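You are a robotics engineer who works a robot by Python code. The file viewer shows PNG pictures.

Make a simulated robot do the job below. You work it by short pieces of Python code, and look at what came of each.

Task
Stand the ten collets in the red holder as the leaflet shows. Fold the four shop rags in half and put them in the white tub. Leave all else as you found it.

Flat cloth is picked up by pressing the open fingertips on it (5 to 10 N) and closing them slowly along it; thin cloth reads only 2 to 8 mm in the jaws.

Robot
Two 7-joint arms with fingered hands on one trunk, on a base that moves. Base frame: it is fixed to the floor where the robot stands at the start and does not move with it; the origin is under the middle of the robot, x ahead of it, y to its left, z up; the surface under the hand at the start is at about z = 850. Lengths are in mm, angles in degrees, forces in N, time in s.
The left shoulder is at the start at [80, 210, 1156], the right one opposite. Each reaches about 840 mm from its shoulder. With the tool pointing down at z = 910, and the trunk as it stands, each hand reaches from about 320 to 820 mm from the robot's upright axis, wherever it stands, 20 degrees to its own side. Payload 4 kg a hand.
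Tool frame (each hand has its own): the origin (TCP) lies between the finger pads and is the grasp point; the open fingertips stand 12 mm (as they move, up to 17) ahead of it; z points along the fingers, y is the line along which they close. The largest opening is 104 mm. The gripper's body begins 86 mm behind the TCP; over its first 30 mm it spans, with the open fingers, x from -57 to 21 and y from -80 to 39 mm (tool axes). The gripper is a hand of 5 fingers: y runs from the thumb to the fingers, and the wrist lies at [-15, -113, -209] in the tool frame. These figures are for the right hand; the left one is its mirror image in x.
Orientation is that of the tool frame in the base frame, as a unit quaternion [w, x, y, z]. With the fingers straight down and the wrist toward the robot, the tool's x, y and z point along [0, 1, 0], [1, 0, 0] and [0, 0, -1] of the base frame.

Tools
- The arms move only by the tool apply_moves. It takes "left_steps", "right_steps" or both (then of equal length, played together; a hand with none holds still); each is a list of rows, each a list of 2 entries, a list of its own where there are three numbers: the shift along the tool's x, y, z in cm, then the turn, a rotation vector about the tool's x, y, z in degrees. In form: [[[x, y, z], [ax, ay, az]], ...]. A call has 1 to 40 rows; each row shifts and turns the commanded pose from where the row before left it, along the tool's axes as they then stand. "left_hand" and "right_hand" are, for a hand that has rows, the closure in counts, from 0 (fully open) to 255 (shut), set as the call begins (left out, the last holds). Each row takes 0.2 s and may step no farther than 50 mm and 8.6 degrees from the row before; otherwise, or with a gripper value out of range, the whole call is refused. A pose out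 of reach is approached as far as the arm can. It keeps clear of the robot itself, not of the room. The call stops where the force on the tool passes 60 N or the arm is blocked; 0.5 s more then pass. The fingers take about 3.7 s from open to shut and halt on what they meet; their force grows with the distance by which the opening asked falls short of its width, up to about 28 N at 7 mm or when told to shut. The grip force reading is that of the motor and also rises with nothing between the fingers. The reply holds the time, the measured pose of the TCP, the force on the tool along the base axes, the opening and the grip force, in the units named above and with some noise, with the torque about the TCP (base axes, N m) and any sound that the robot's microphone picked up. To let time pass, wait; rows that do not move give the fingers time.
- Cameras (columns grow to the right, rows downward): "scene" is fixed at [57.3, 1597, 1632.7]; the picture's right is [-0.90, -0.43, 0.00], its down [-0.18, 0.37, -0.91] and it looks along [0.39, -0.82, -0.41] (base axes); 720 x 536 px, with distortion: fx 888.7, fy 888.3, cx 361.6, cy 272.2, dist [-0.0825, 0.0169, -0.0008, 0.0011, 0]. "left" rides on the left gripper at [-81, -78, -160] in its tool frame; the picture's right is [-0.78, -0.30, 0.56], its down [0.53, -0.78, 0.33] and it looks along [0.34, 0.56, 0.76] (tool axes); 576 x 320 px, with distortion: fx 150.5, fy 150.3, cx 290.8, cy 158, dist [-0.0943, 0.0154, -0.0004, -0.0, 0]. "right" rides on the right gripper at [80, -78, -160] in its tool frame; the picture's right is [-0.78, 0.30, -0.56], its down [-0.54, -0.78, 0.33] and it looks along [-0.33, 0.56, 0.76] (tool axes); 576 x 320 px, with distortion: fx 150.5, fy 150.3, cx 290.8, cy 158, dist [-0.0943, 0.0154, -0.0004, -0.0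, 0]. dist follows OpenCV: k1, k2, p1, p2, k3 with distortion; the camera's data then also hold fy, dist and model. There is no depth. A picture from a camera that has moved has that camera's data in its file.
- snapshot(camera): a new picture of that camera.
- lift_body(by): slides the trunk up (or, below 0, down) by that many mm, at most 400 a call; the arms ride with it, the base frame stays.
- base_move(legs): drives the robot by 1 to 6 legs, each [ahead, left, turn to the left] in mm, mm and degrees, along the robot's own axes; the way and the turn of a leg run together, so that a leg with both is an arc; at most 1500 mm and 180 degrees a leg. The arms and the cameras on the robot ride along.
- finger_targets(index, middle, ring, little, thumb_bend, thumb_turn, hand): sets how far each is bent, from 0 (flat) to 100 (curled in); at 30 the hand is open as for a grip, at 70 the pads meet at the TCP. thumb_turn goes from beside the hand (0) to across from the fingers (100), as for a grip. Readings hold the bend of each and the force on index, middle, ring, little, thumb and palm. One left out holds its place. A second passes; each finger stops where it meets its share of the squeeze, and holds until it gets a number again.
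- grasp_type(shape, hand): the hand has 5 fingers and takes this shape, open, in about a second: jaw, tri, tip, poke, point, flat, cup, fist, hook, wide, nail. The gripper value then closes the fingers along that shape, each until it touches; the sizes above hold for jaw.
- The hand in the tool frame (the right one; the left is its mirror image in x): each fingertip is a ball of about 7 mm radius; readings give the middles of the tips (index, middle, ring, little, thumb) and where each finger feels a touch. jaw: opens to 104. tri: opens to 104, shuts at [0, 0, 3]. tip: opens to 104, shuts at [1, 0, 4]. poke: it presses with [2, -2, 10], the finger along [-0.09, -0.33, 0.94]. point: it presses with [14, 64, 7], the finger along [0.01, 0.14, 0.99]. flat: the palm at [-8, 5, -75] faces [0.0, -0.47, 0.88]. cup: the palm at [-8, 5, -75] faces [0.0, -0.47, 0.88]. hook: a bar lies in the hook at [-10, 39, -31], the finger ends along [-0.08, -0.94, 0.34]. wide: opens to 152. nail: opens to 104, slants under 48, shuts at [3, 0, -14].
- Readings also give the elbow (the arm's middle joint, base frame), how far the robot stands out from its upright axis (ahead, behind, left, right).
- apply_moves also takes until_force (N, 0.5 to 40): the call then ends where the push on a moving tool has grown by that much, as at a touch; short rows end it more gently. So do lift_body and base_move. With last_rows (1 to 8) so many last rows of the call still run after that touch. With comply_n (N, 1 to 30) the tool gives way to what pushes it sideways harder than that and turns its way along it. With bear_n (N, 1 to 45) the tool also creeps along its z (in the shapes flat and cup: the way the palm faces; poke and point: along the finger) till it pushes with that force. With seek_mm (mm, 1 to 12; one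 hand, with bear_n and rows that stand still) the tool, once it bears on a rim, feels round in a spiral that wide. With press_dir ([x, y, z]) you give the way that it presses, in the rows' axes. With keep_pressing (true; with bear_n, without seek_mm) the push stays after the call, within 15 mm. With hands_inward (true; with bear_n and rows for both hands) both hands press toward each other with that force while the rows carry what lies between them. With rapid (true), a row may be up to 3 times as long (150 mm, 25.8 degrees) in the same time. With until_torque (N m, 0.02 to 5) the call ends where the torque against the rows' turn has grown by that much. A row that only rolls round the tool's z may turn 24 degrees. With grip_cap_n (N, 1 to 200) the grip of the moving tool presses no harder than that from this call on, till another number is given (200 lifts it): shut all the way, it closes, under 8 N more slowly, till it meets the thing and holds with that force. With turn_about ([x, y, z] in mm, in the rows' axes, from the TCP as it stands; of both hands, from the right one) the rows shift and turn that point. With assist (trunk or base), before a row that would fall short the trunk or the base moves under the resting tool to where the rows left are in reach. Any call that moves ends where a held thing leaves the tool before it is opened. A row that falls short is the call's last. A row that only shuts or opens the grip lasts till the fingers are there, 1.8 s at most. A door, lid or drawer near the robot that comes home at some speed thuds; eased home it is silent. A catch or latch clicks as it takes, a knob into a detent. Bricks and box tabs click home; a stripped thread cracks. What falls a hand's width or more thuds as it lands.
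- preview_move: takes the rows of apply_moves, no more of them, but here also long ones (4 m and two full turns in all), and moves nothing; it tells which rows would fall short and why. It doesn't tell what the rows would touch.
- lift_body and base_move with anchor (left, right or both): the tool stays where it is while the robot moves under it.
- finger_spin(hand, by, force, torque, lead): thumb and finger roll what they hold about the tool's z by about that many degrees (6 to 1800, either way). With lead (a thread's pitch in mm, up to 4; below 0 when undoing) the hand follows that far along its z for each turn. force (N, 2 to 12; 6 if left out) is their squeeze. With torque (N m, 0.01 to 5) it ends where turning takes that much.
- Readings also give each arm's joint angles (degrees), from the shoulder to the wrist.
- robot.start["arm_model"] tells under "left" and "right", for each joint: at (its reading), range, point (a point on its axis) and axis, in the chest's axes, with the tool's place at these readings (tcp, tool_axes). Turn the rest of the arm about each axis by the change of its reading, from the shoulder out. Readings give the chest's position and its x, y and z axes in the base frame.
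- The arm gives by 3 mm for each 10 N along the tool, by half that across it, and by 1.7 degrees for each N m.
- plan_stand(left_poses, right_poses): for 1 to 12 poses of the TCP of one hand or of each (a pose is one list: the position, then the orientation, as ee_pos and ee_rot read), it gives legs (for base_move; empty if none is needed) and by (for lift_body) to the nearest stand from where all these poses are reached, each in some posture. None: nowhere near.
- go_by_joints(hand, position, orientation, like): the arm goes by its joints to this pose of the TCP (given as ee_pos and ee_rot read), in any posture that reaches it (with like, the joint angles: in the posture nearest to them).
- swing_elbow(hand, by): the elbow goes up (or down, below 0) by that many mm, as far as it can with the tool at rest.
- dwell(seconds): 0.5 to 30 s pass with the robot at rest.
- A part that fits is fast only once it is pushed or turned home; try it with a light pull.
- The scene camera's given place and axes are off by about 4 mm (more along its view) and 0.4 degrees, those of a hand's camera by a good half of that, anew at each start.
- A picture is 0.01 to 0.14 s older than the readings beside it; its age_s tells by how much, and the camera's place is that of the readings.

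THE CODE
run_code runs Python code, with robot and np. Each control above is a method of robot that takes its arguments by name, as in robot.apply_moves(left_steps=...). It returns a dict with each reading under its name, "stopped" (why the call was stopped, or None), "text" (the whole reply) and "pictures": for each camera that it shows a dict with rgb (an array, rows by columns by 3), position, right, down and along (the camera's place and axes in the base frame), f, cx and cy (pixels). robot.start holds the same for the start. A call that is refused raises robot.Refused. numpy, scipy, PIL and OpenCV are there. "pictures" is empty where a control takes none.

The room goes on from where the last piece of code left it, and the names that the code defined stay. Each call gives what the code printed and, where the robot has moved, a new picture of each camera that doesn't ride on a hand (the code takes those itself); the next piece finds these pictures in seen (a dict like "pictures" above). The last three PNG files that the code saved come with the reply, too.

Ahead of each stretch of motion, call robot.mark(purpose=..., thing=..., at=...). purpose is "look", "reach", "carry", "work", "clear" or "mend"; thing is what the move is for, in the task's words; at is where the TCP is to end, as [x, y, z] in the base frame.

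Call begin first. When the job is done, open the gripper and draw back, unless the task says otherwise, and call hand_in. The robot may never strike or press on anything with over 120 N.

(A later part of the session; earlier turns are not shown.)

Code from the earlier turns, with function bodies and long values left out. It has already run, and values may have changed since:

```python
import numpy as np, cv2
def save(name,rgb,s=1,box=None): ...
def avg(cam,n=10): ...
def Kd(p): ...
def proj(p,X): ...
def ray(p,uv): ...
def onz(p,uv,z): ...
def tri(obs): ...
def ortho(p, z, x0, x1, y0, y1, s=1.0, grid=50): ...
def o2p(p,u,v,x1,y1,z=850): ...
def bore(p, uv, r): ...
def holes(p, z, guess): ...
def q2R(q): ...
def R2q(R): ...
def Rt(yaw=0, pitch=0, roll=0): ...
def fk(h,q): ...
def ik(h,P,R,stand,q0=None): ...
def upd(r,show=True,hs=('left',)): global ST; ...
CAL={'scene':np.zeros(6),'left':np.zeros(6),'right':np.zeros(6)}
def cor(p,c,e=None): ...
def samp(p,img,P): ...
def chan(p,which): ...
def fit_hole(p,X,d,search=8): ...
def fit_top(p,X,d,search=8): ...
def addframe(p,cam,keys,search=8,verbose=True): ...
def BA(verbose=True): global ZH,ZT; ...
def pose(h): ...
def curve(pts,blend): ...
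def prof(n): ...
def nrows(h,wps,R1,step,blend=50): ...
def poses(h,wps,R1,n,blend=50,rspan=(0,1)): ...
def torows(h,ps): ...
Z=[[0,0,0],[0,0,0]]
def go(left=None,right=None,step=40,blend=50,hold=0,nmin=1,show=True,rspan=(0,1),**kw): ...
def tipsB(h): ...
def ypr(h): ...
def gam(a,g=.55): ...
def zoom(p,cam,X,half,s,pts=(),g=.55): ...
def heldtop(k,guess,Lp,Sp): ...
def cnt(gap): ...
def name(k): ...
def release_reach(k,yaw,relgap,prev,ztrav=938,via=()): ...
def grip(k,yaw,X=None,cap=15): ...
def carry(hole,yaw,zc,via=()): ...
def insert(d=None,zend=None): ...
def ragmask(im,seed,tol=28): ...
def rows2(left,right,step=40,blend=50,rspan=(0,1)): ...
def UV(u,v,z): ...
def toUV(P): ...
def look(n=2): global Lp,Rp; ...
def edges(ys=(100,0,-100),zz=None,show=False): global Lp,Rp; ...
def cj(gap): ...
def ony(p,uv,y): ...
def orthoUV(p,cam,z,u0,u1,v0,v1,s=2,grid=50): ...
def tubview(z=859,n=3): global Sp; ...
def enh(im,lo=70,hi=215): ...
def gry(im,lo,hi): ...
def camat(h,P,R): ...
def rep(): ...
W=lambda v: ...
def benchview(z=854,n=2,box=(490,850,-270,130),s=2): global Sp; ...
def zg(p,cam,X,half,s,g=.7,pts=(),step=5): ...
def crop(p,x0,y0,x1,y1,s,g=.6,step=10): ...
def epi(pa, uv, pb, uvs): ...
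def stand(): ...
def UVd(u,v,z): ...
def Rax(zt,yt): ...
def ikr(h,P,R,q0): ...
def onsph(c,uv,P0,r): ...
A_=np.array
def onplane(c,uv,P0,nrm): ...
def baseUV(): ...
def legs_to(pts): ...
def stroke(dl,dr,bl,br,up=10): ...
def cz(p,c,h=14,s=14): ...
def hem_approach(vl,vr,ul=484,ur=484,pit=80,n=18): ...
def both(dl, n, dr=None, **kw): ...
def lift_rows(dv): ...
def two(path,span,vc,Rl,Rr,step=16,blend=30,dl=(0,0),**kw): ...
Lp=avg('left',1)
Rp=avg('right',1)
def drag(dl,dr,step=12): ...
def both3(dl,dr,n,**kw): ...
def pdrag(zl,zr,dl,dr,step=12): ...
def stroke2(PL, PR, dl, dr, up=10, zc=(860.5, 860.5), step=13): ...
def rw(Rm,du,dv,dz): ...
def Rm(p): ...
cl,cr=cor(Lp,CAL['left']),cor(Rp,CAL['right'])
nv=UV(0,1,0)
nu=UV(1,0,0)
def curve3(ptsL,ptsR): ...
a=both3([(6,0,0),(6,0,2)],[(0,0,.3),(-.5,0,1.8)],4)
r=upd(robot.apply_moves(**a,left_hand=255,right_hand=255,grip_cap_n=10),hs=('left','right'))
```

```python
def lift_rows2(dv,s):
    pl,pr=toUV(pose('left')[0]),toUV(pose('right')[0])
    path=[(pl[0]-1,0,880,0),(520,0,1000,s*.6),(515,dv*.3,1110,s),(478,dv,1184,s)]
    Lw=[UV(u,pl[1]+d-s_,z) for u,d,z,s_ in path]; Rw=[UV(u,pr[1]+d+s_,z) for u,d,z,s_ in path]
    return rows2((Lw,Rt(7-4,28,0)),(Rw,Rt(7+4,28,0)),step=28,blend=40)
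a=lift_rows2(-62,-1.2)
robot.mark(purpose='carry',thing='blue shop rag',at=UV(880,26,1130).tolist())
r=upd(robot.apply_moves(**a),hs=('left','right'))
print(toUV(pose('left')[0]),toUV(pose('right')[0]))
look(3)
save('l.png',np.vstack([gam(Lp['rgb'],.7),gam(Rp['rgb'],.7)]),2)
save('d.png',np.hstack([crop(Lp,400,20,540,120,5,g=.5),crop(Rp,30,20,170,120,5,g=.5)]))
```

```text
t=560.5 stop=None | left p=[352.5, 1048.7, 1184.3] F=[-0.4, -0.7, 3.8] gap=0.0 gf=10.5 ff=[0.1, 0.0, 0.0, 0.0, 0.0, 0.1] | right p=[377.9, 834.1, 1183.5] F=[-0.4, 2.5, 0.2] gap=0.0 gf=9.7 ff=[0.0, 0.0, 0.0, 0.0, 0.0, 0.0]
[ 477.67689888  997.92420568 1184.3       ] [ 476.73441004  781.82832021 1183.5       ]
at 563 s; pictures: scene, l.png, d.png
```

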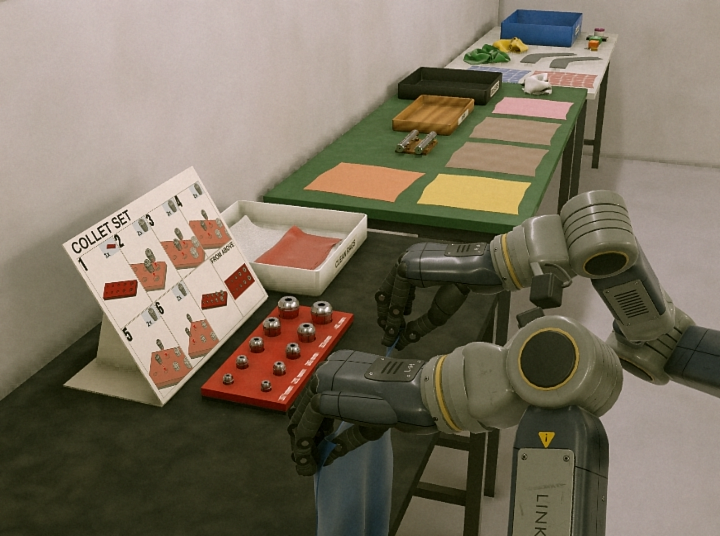

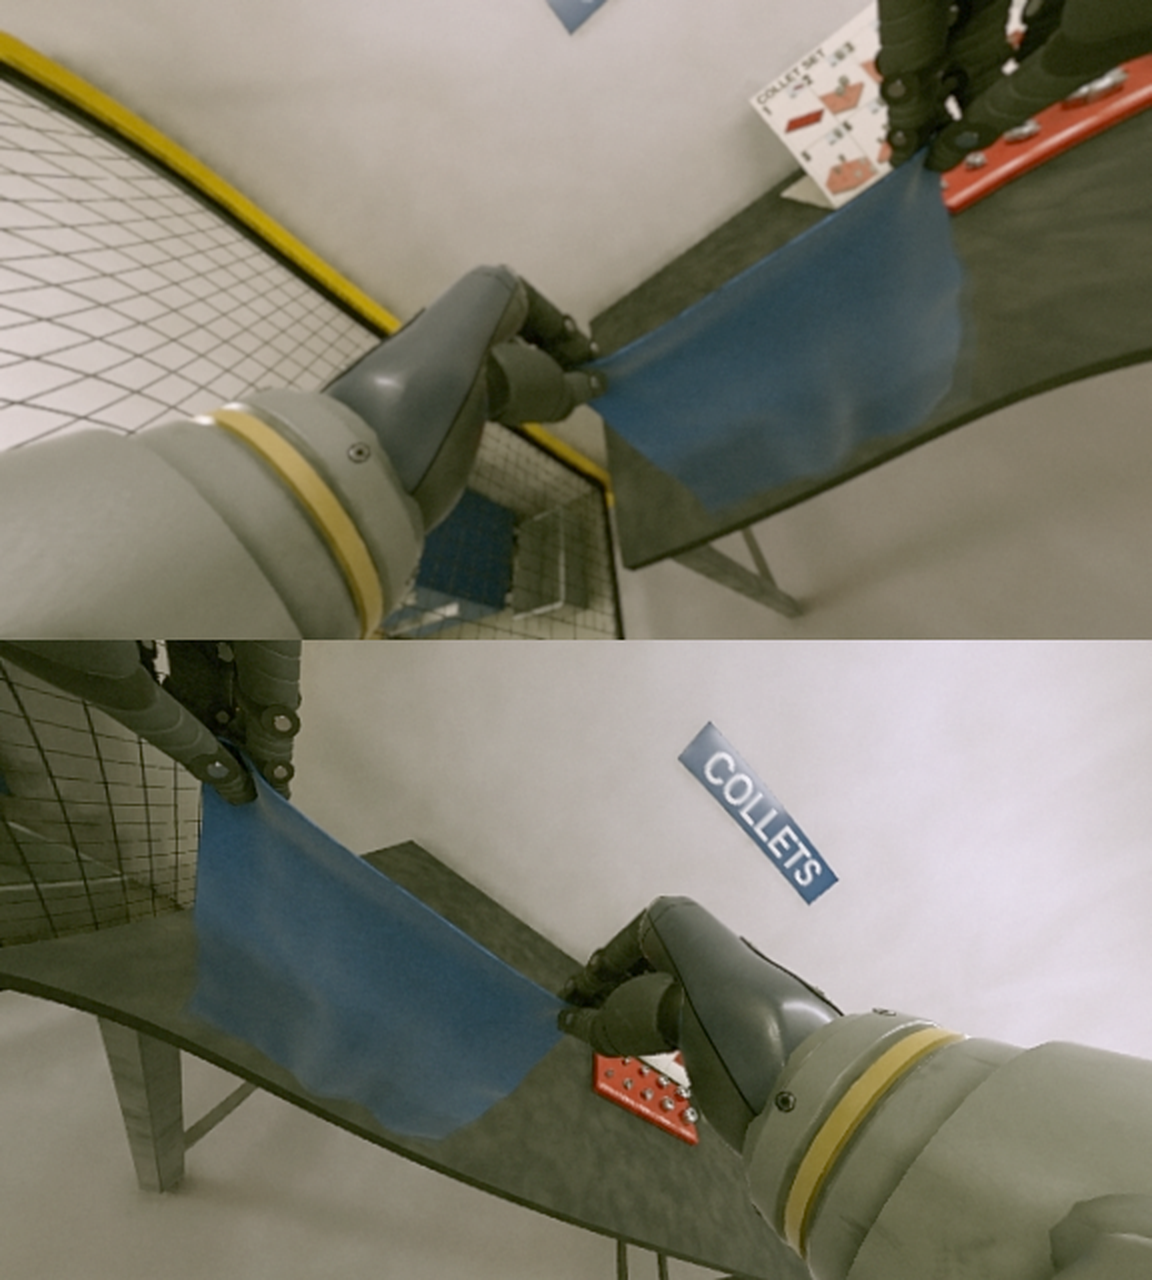

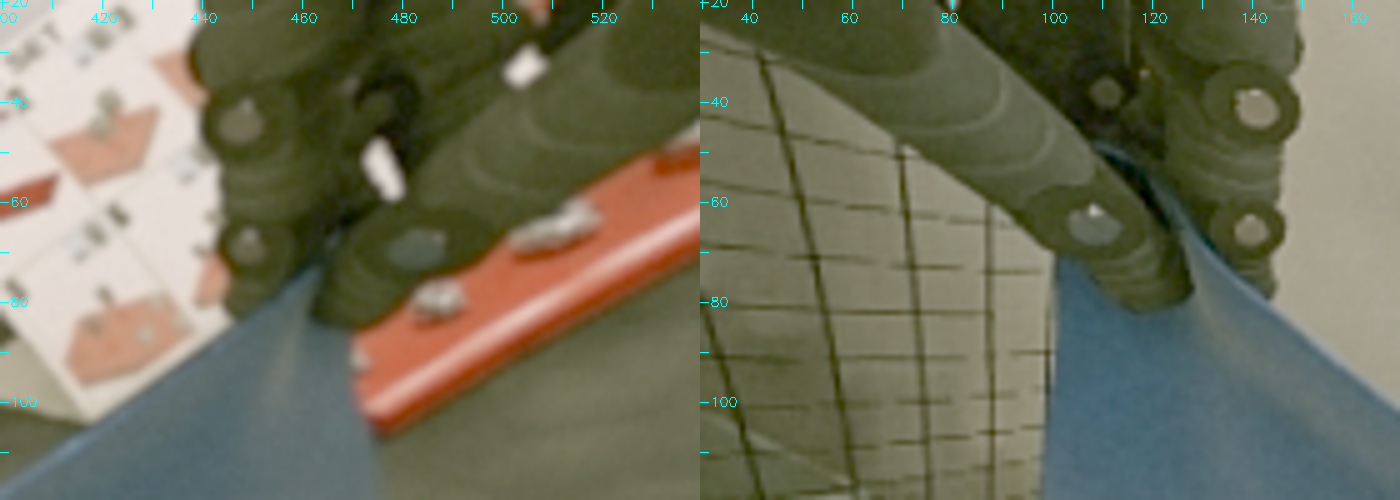

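```python
look(1)
save('l.png',np.vstack([gam(Lp['rgb'],.6),gam(Rp['rgb'],.6)]),2)
Sp=avg('scene',1)
```

```text
at 563 s; pictures: l.png
```

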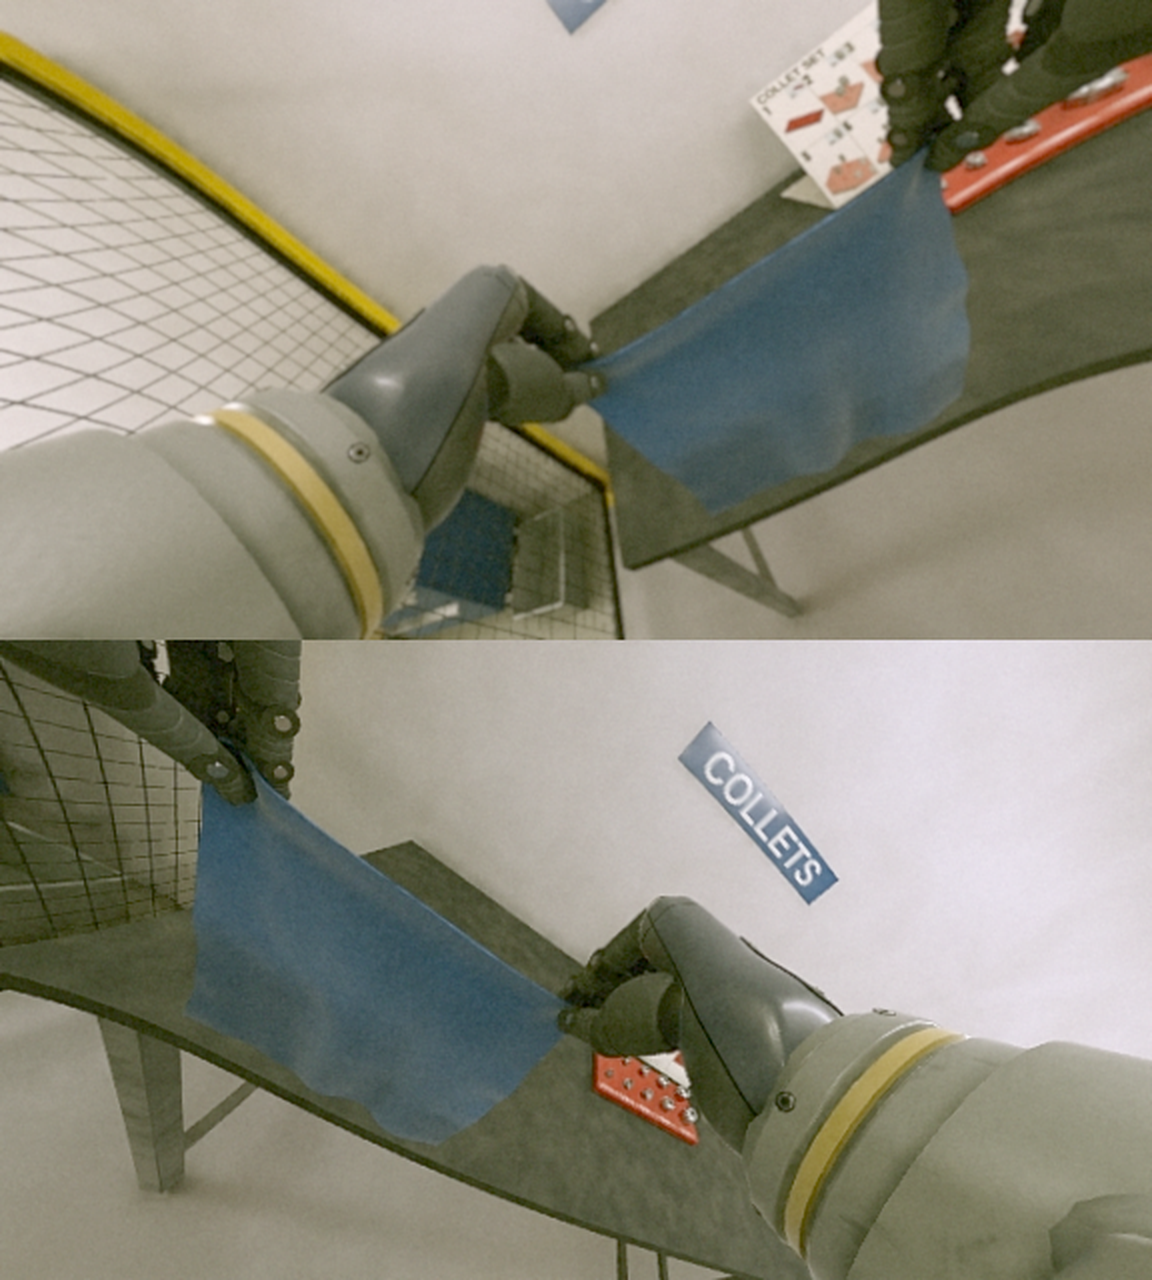

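```python
cl,cr=cor(Lp,CAL['left']),cor(Rp,CAL['right'])
for nm,a_,b_ in (('L',(353,256),(93,186.5)),('R',(481,199),(220,252))):
    X,e=tri([(cl,A_(a_)),(cr,A_(b_))]); print(nm,toUV(X).round(1),e)
legs=[[float(x) for x in l] for l in legs_to([(208,-12)])]; print(legs)
r=upd(robot.base_move(legs=legs),hs=('left','right'))
print(baseUV(),toUV(pose('left')[0]),toUV(pose('right')[0]))
look(1); Sp=avg('scene',1)
save('l.png',np.vstack([gam(Lp['rgb'],.7),gam(Rp['rgb'],.7)]),2)
save('b.png',zoom(Sp,'scene',UV(850,-80,1010),130,4,[],.9))
```

```text
L [ 486.5 1032.   933.5] [array([0.4, 0.9]), array([ 1.2, -0.9])]
R [485.4 767.6 921.1] [array([-1.4, -1.5]), array([-0.9,  1.3])]
[[286.7, -979.3, 0.0]]
t=568.1 stop=None | left p=[770.5, 128.0, 1184.1] F=[1.9, -0.5, 2.4] gap=0.0 gf=10.1 ff=[0.0, 0.0, 0.0, 0.0, 0.0, 0.0] | right p=[795.6, -86.8, 1183.8] F=[0.6, 2.5, 0.7] gap=0.0 gf=9.6 ff=[0.0, 0.0, 0.1, 0.0, 0.1, 0.0]
(array([206.83392287,  -2.52553936]), 0.9000000000000004) [ 780.3560858    33.14557832 1184.1       ] [ 779.09145924 -183.11225558 1183.8       ]
at 570 s; pictures: scene, l.png, b.png
```

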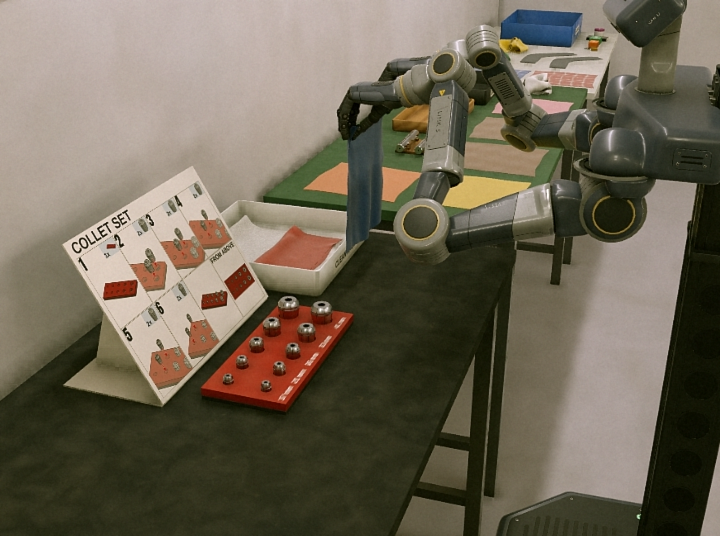

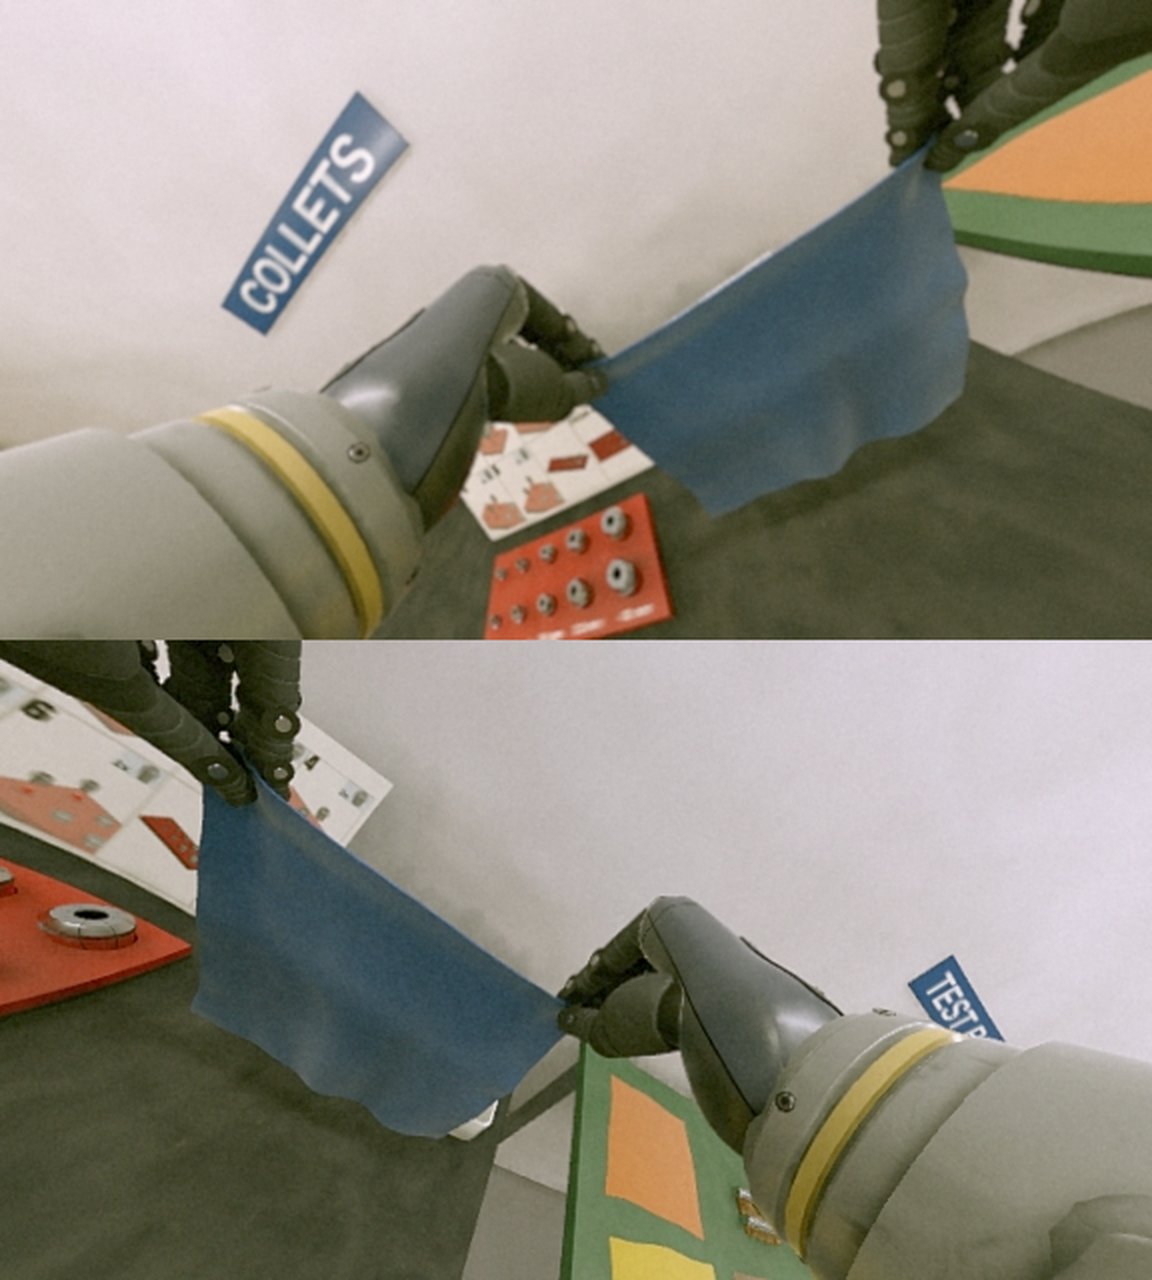

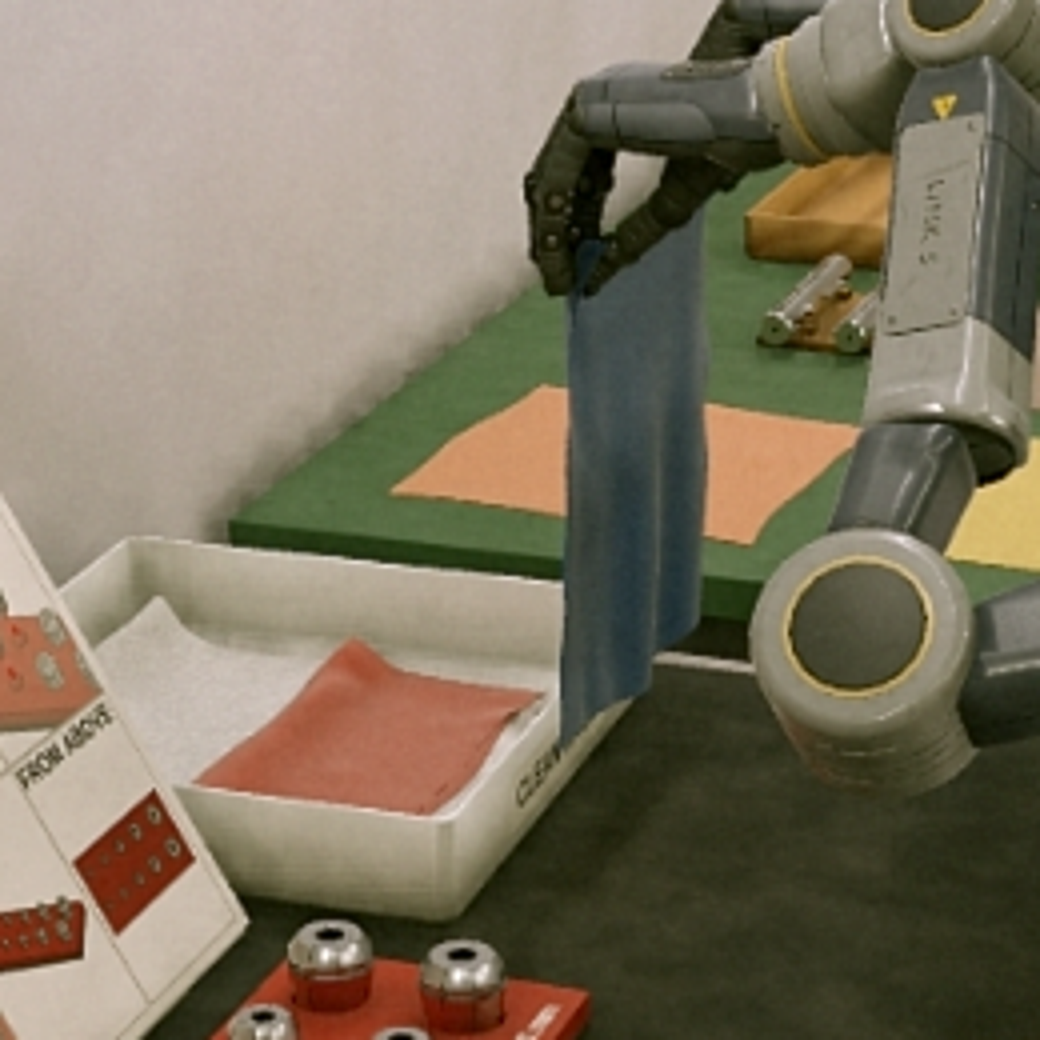

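```python
span=212.5; VC=-82
robot.mark(purpose='work',thing='blue shop rag',at=UV(886,24,1132).tolist())
Rl,Rr=Rt(5,28,0),Rt(10,28,0)
a=two([(865,1186),(886,1142)],span,VC,Rl,Rr,step=16,blend=25,dl=(0,-8))
r=upd(robot.apply_moves(**a),hs=('left','right'))
print(toUV(pose('left')[0]),toUV(pose('right')[0]))
look(1); Sp=avg('scene',1)
save('l.png',np.vstack([gam(Lp['rgb'],.7),gam(Rp['rgb'],.7)]),2)
save('b.png',zoom(Sp,'scene',UV(890,-80,990),110,5,[],.9))
```

```text
t=572.1 stop=None | left p=[877.2, 131.5, 1133.2] F=[-0.6, 1.7, 4.9] gap=0.0 gf=10.1 ff=[0.1, 0.0, 0.0, 0.0, 0.1, 0.0] | right p=[902.8, -79.3, 1141.8] F=[-0.3, -0.1, 0.8] gap=0.0 gf=9.5 ff=[0.1, 0.0, 0.0, 0.1, 0.1, 0.0]
[ 886.68730288   23.61603091 1133.2       ] [ 886.40642677 -188.73255305 1141.8       ]
at 573 s; pictures: scene, l.png, b.png
```

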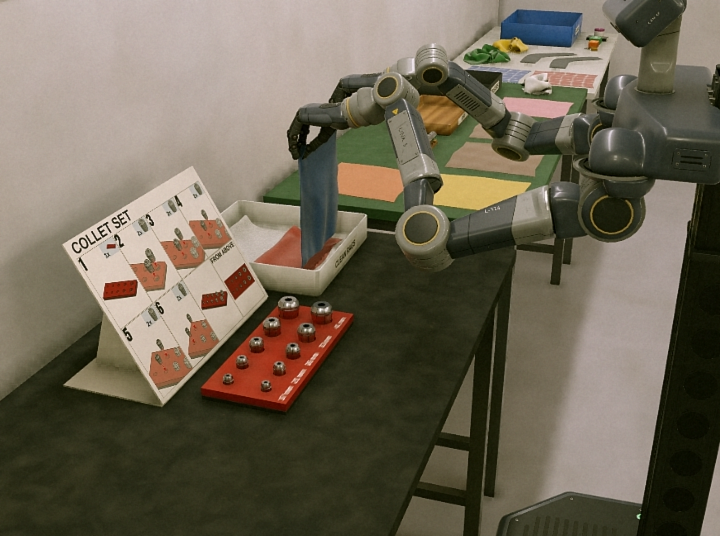

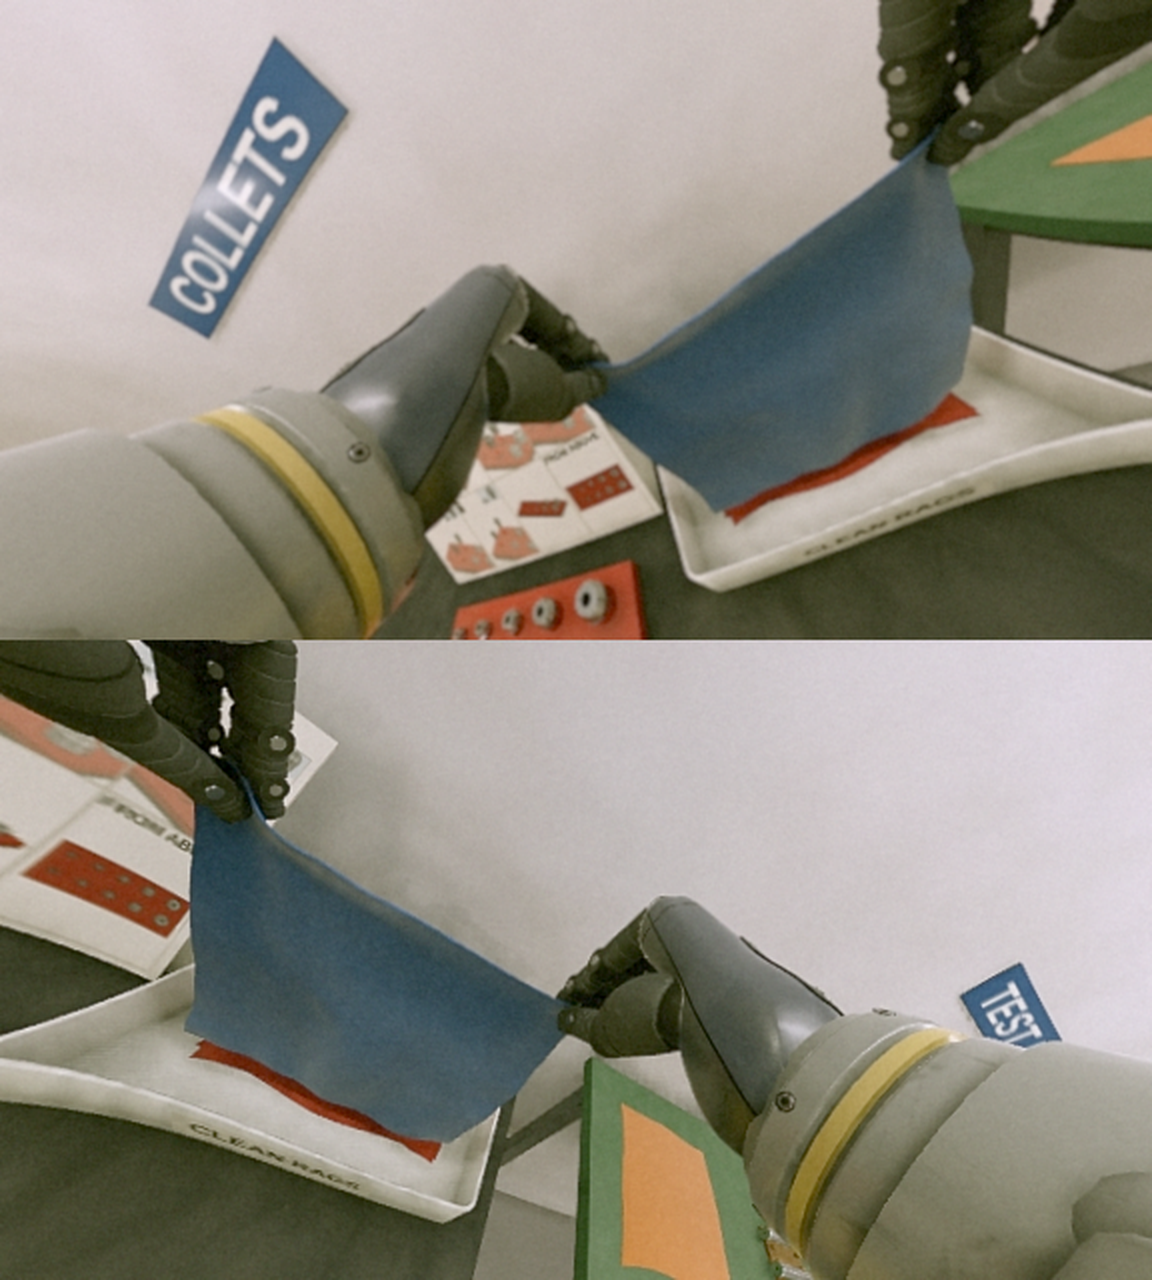

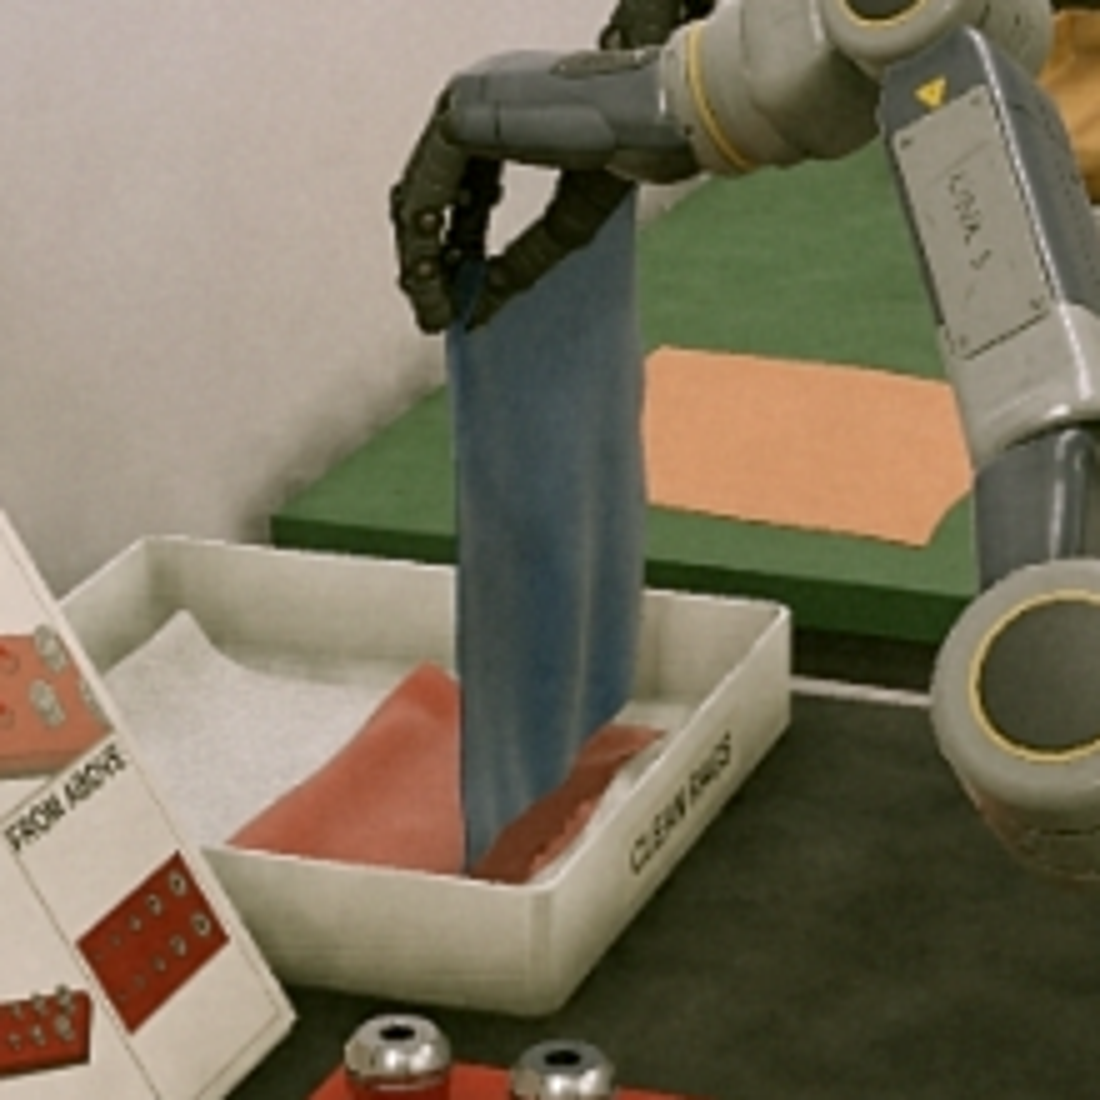

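```python
cl,cr,cs=cor(Lp,CAL['left']),cor(Rp,CAL['right']),cor(Sp,CAL['scene'])
c0=proj(cs,UV(890,-80,990))[0]; x0,y0=int(c0[0]-110),int(c0[1]-110)
sz=lambda p:A_([x0+p[0]/5-.5,y0+p[1]/5-.5])
X,e=tri([(cl,A_((356,256.5))),(cr,A_((93,195.5)))]); print('L',toUV(X).round(1),e)
X,e=tri([(cl,A_((481,190.))),(cr,A_((222.5,251.5)))]); print('R',toUV(X).round(1),e)
X,e=tri([(cl,A_((481,190.))),(cr,A_((222.5,251.5))),(cs,sz((632,700)))]); print('R3',toUV(X).round(1),e)
for p_,v in (((632,700),-205),((565,780),-95),((510,825),-20),((468,878),48)): print(toUV(onplane(cs,sz(p_),UV(0,v,0),UV(0,1,0))).round(1))
save('c.png',np.vstack([np.hstack([cz(Lp,(356,256)),cz(Rp,(93,195))]),np.hstack([cz(Lp,(481,190)),cz(Rp,(222,251))])]))
```

```text
L [893.5  51.3 877. ] [array([0.3, 0.7]), array([ 0.9, -0.7])]
R [ 889.5 -202.2  912.7] [array([1.9, 1.5]), array([ 0.7, -1.5])]
R3 [ 907.5 -217.1  870.1] [array([-0.3,  3.2]), array([ 2. , -0.2]), array([-0.8, -0.8])]
[ 901.2 -205.   873.5]
[892.9 -95.  878.8]
[889.5 -20.  888.8]
[881.4  48.  894.4]
at 573 s; pictures: c.png
```

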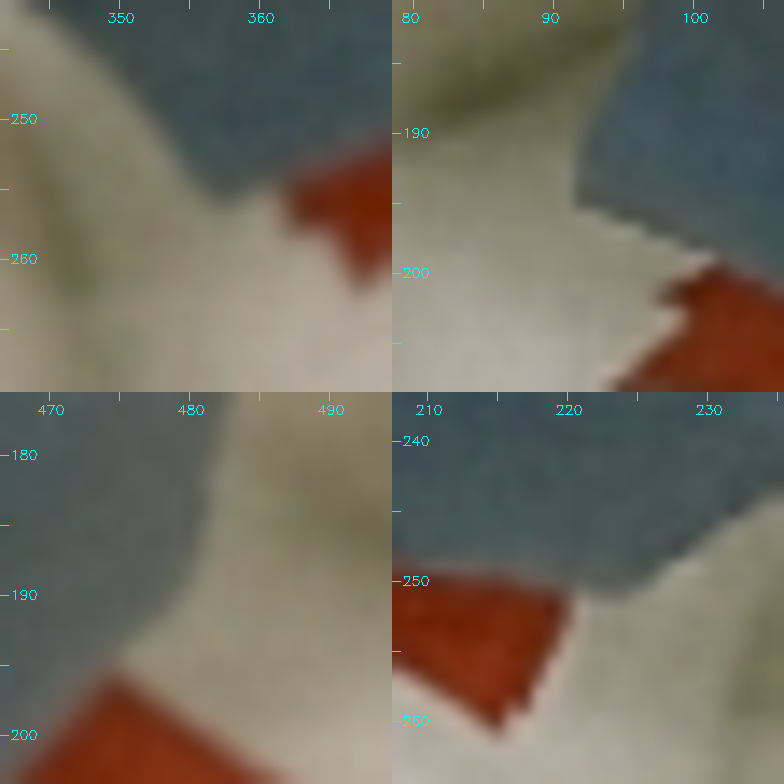

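```python
a=two([(889,1123),(930,1104)],span,VC,Rl,Rr,step=14,blend=20,dl=(0,-8))
r=upd(robot.apply_moves(**a),hs=('left','right'))
print(toUV(pose('left')[0]),toUV(pose('right')[0]))
tubview(863,2)
save('b.png',zoom(Sp,'scene',UV(900,-80,970),110,5,[],.9))
```

```text
t=574.8 stop=None | left p=[919.8, 137.3, 1096.9] F=[-1.1, 1.1, 2.7] gap=0.0 gf=9.8 ff=[0.0, 0.0, 0.0, 0.0, 0.1, 0.0] | right p=[945.6, -74.0, 1103.9] F=[0.4, -0.1, 1.6] gap=0.0 gf=9.4 ff=[0.0, 0.1, 0.0, 0.0, 0.1, 0.0]
[ 929.67661113   24.18116456 1096.9       ] [ 929.53330958 -188.68806635 1103.9       ]
at 576 s; pictures: scene, l.png, a.png, b.png
```

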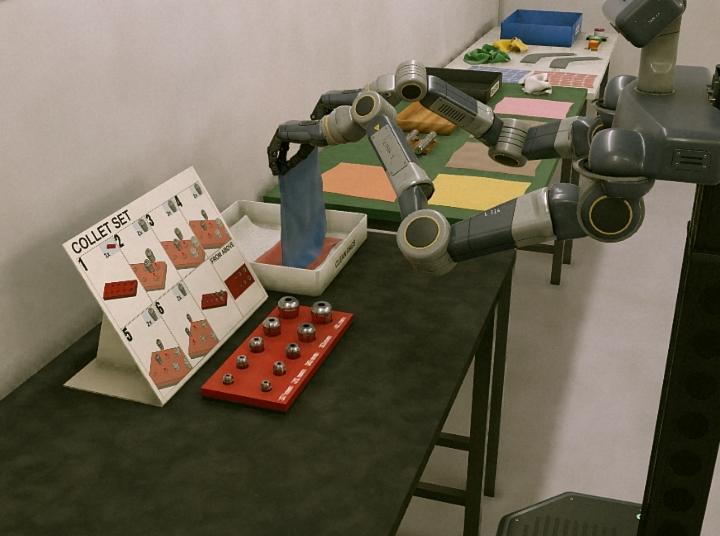

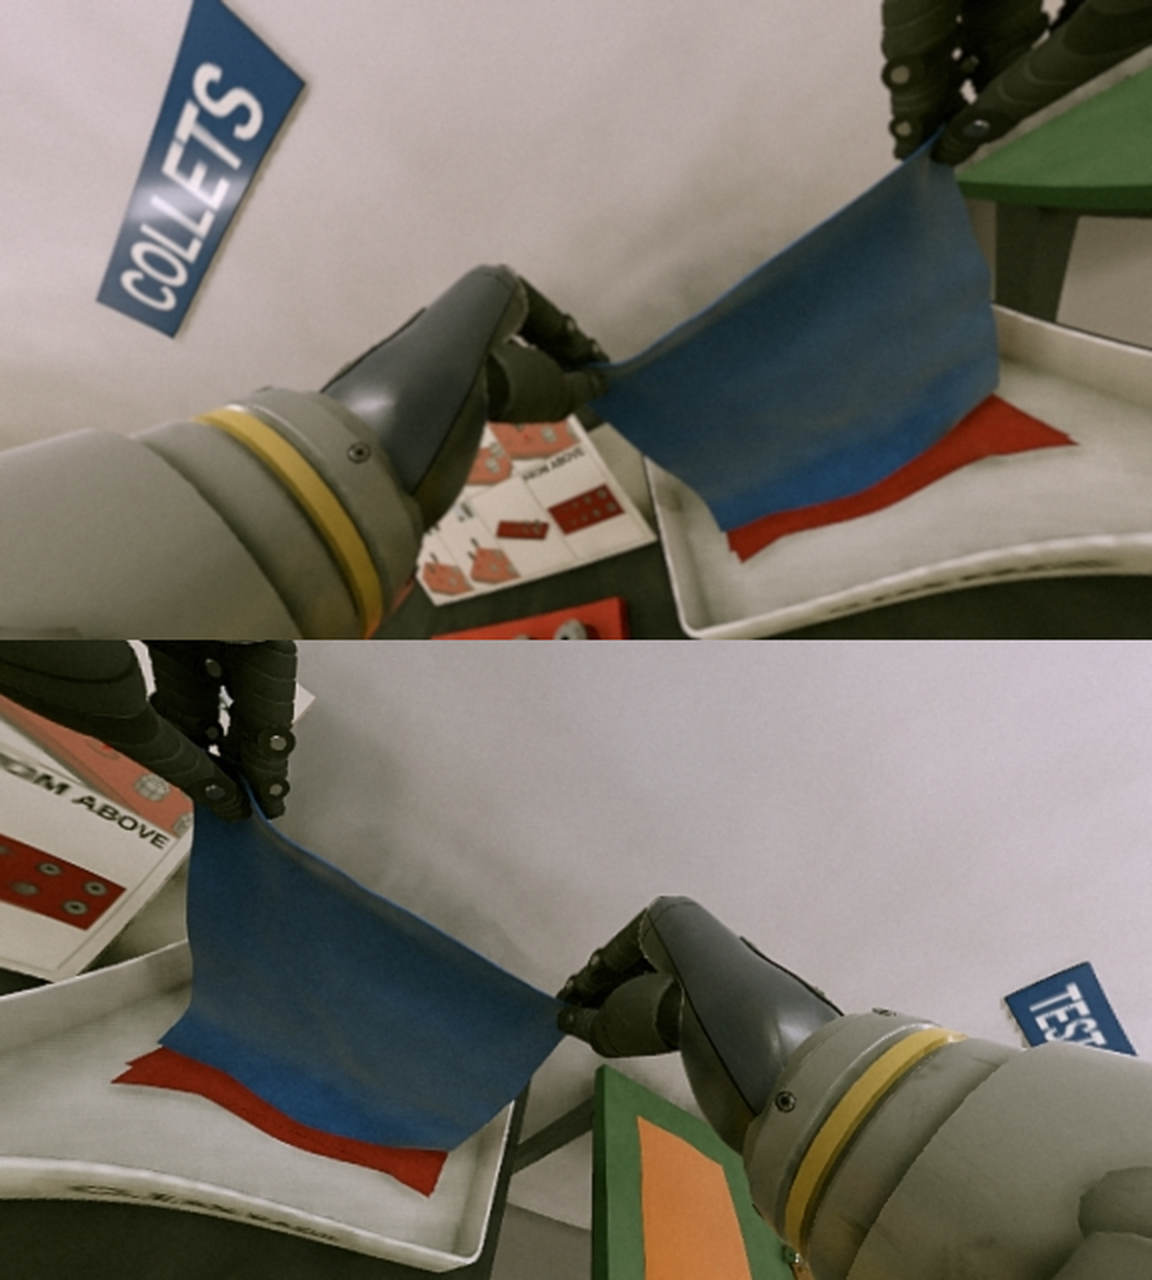

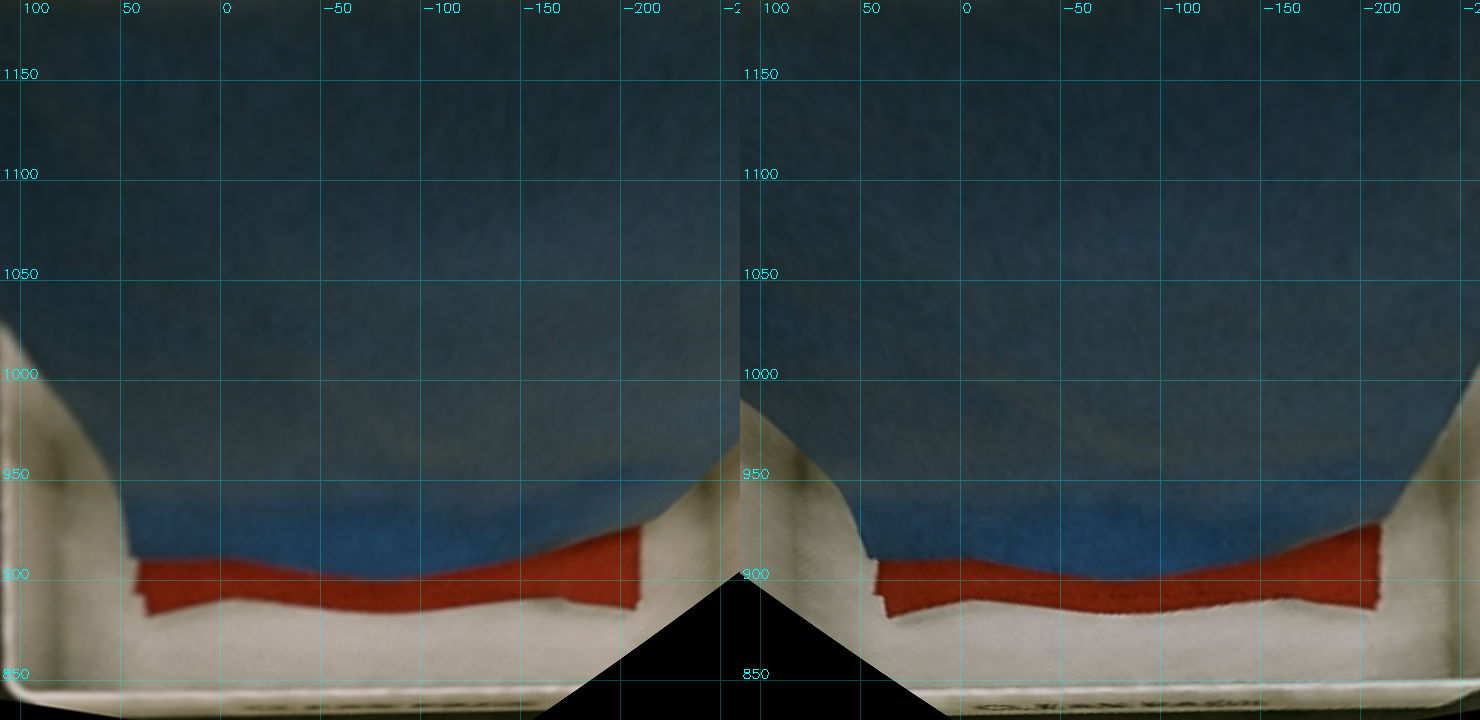

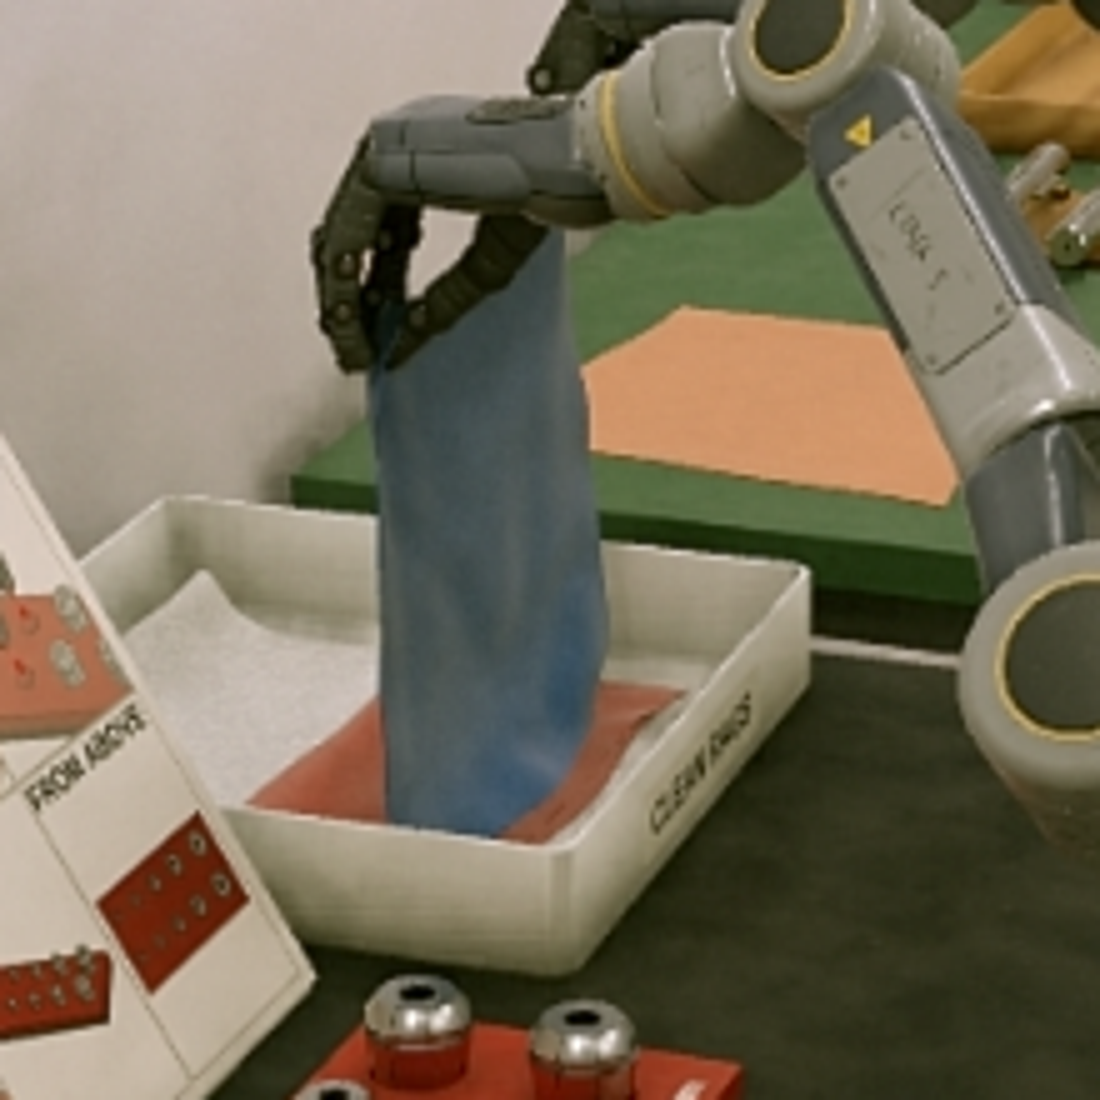

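```python
look(4); Sp=avg('scene',5)
save('l.png',np.hstack([crop(Lp,440,140,540,240,7,g=.5),crop(Rp,170,190,270,290,7,g=.5)]))
save('b.png',zoom(Sp,'scene',UV(925,-170,890),35,15,[],.7))
```

```text
at 576 s; pictures: l.png, b.png
```

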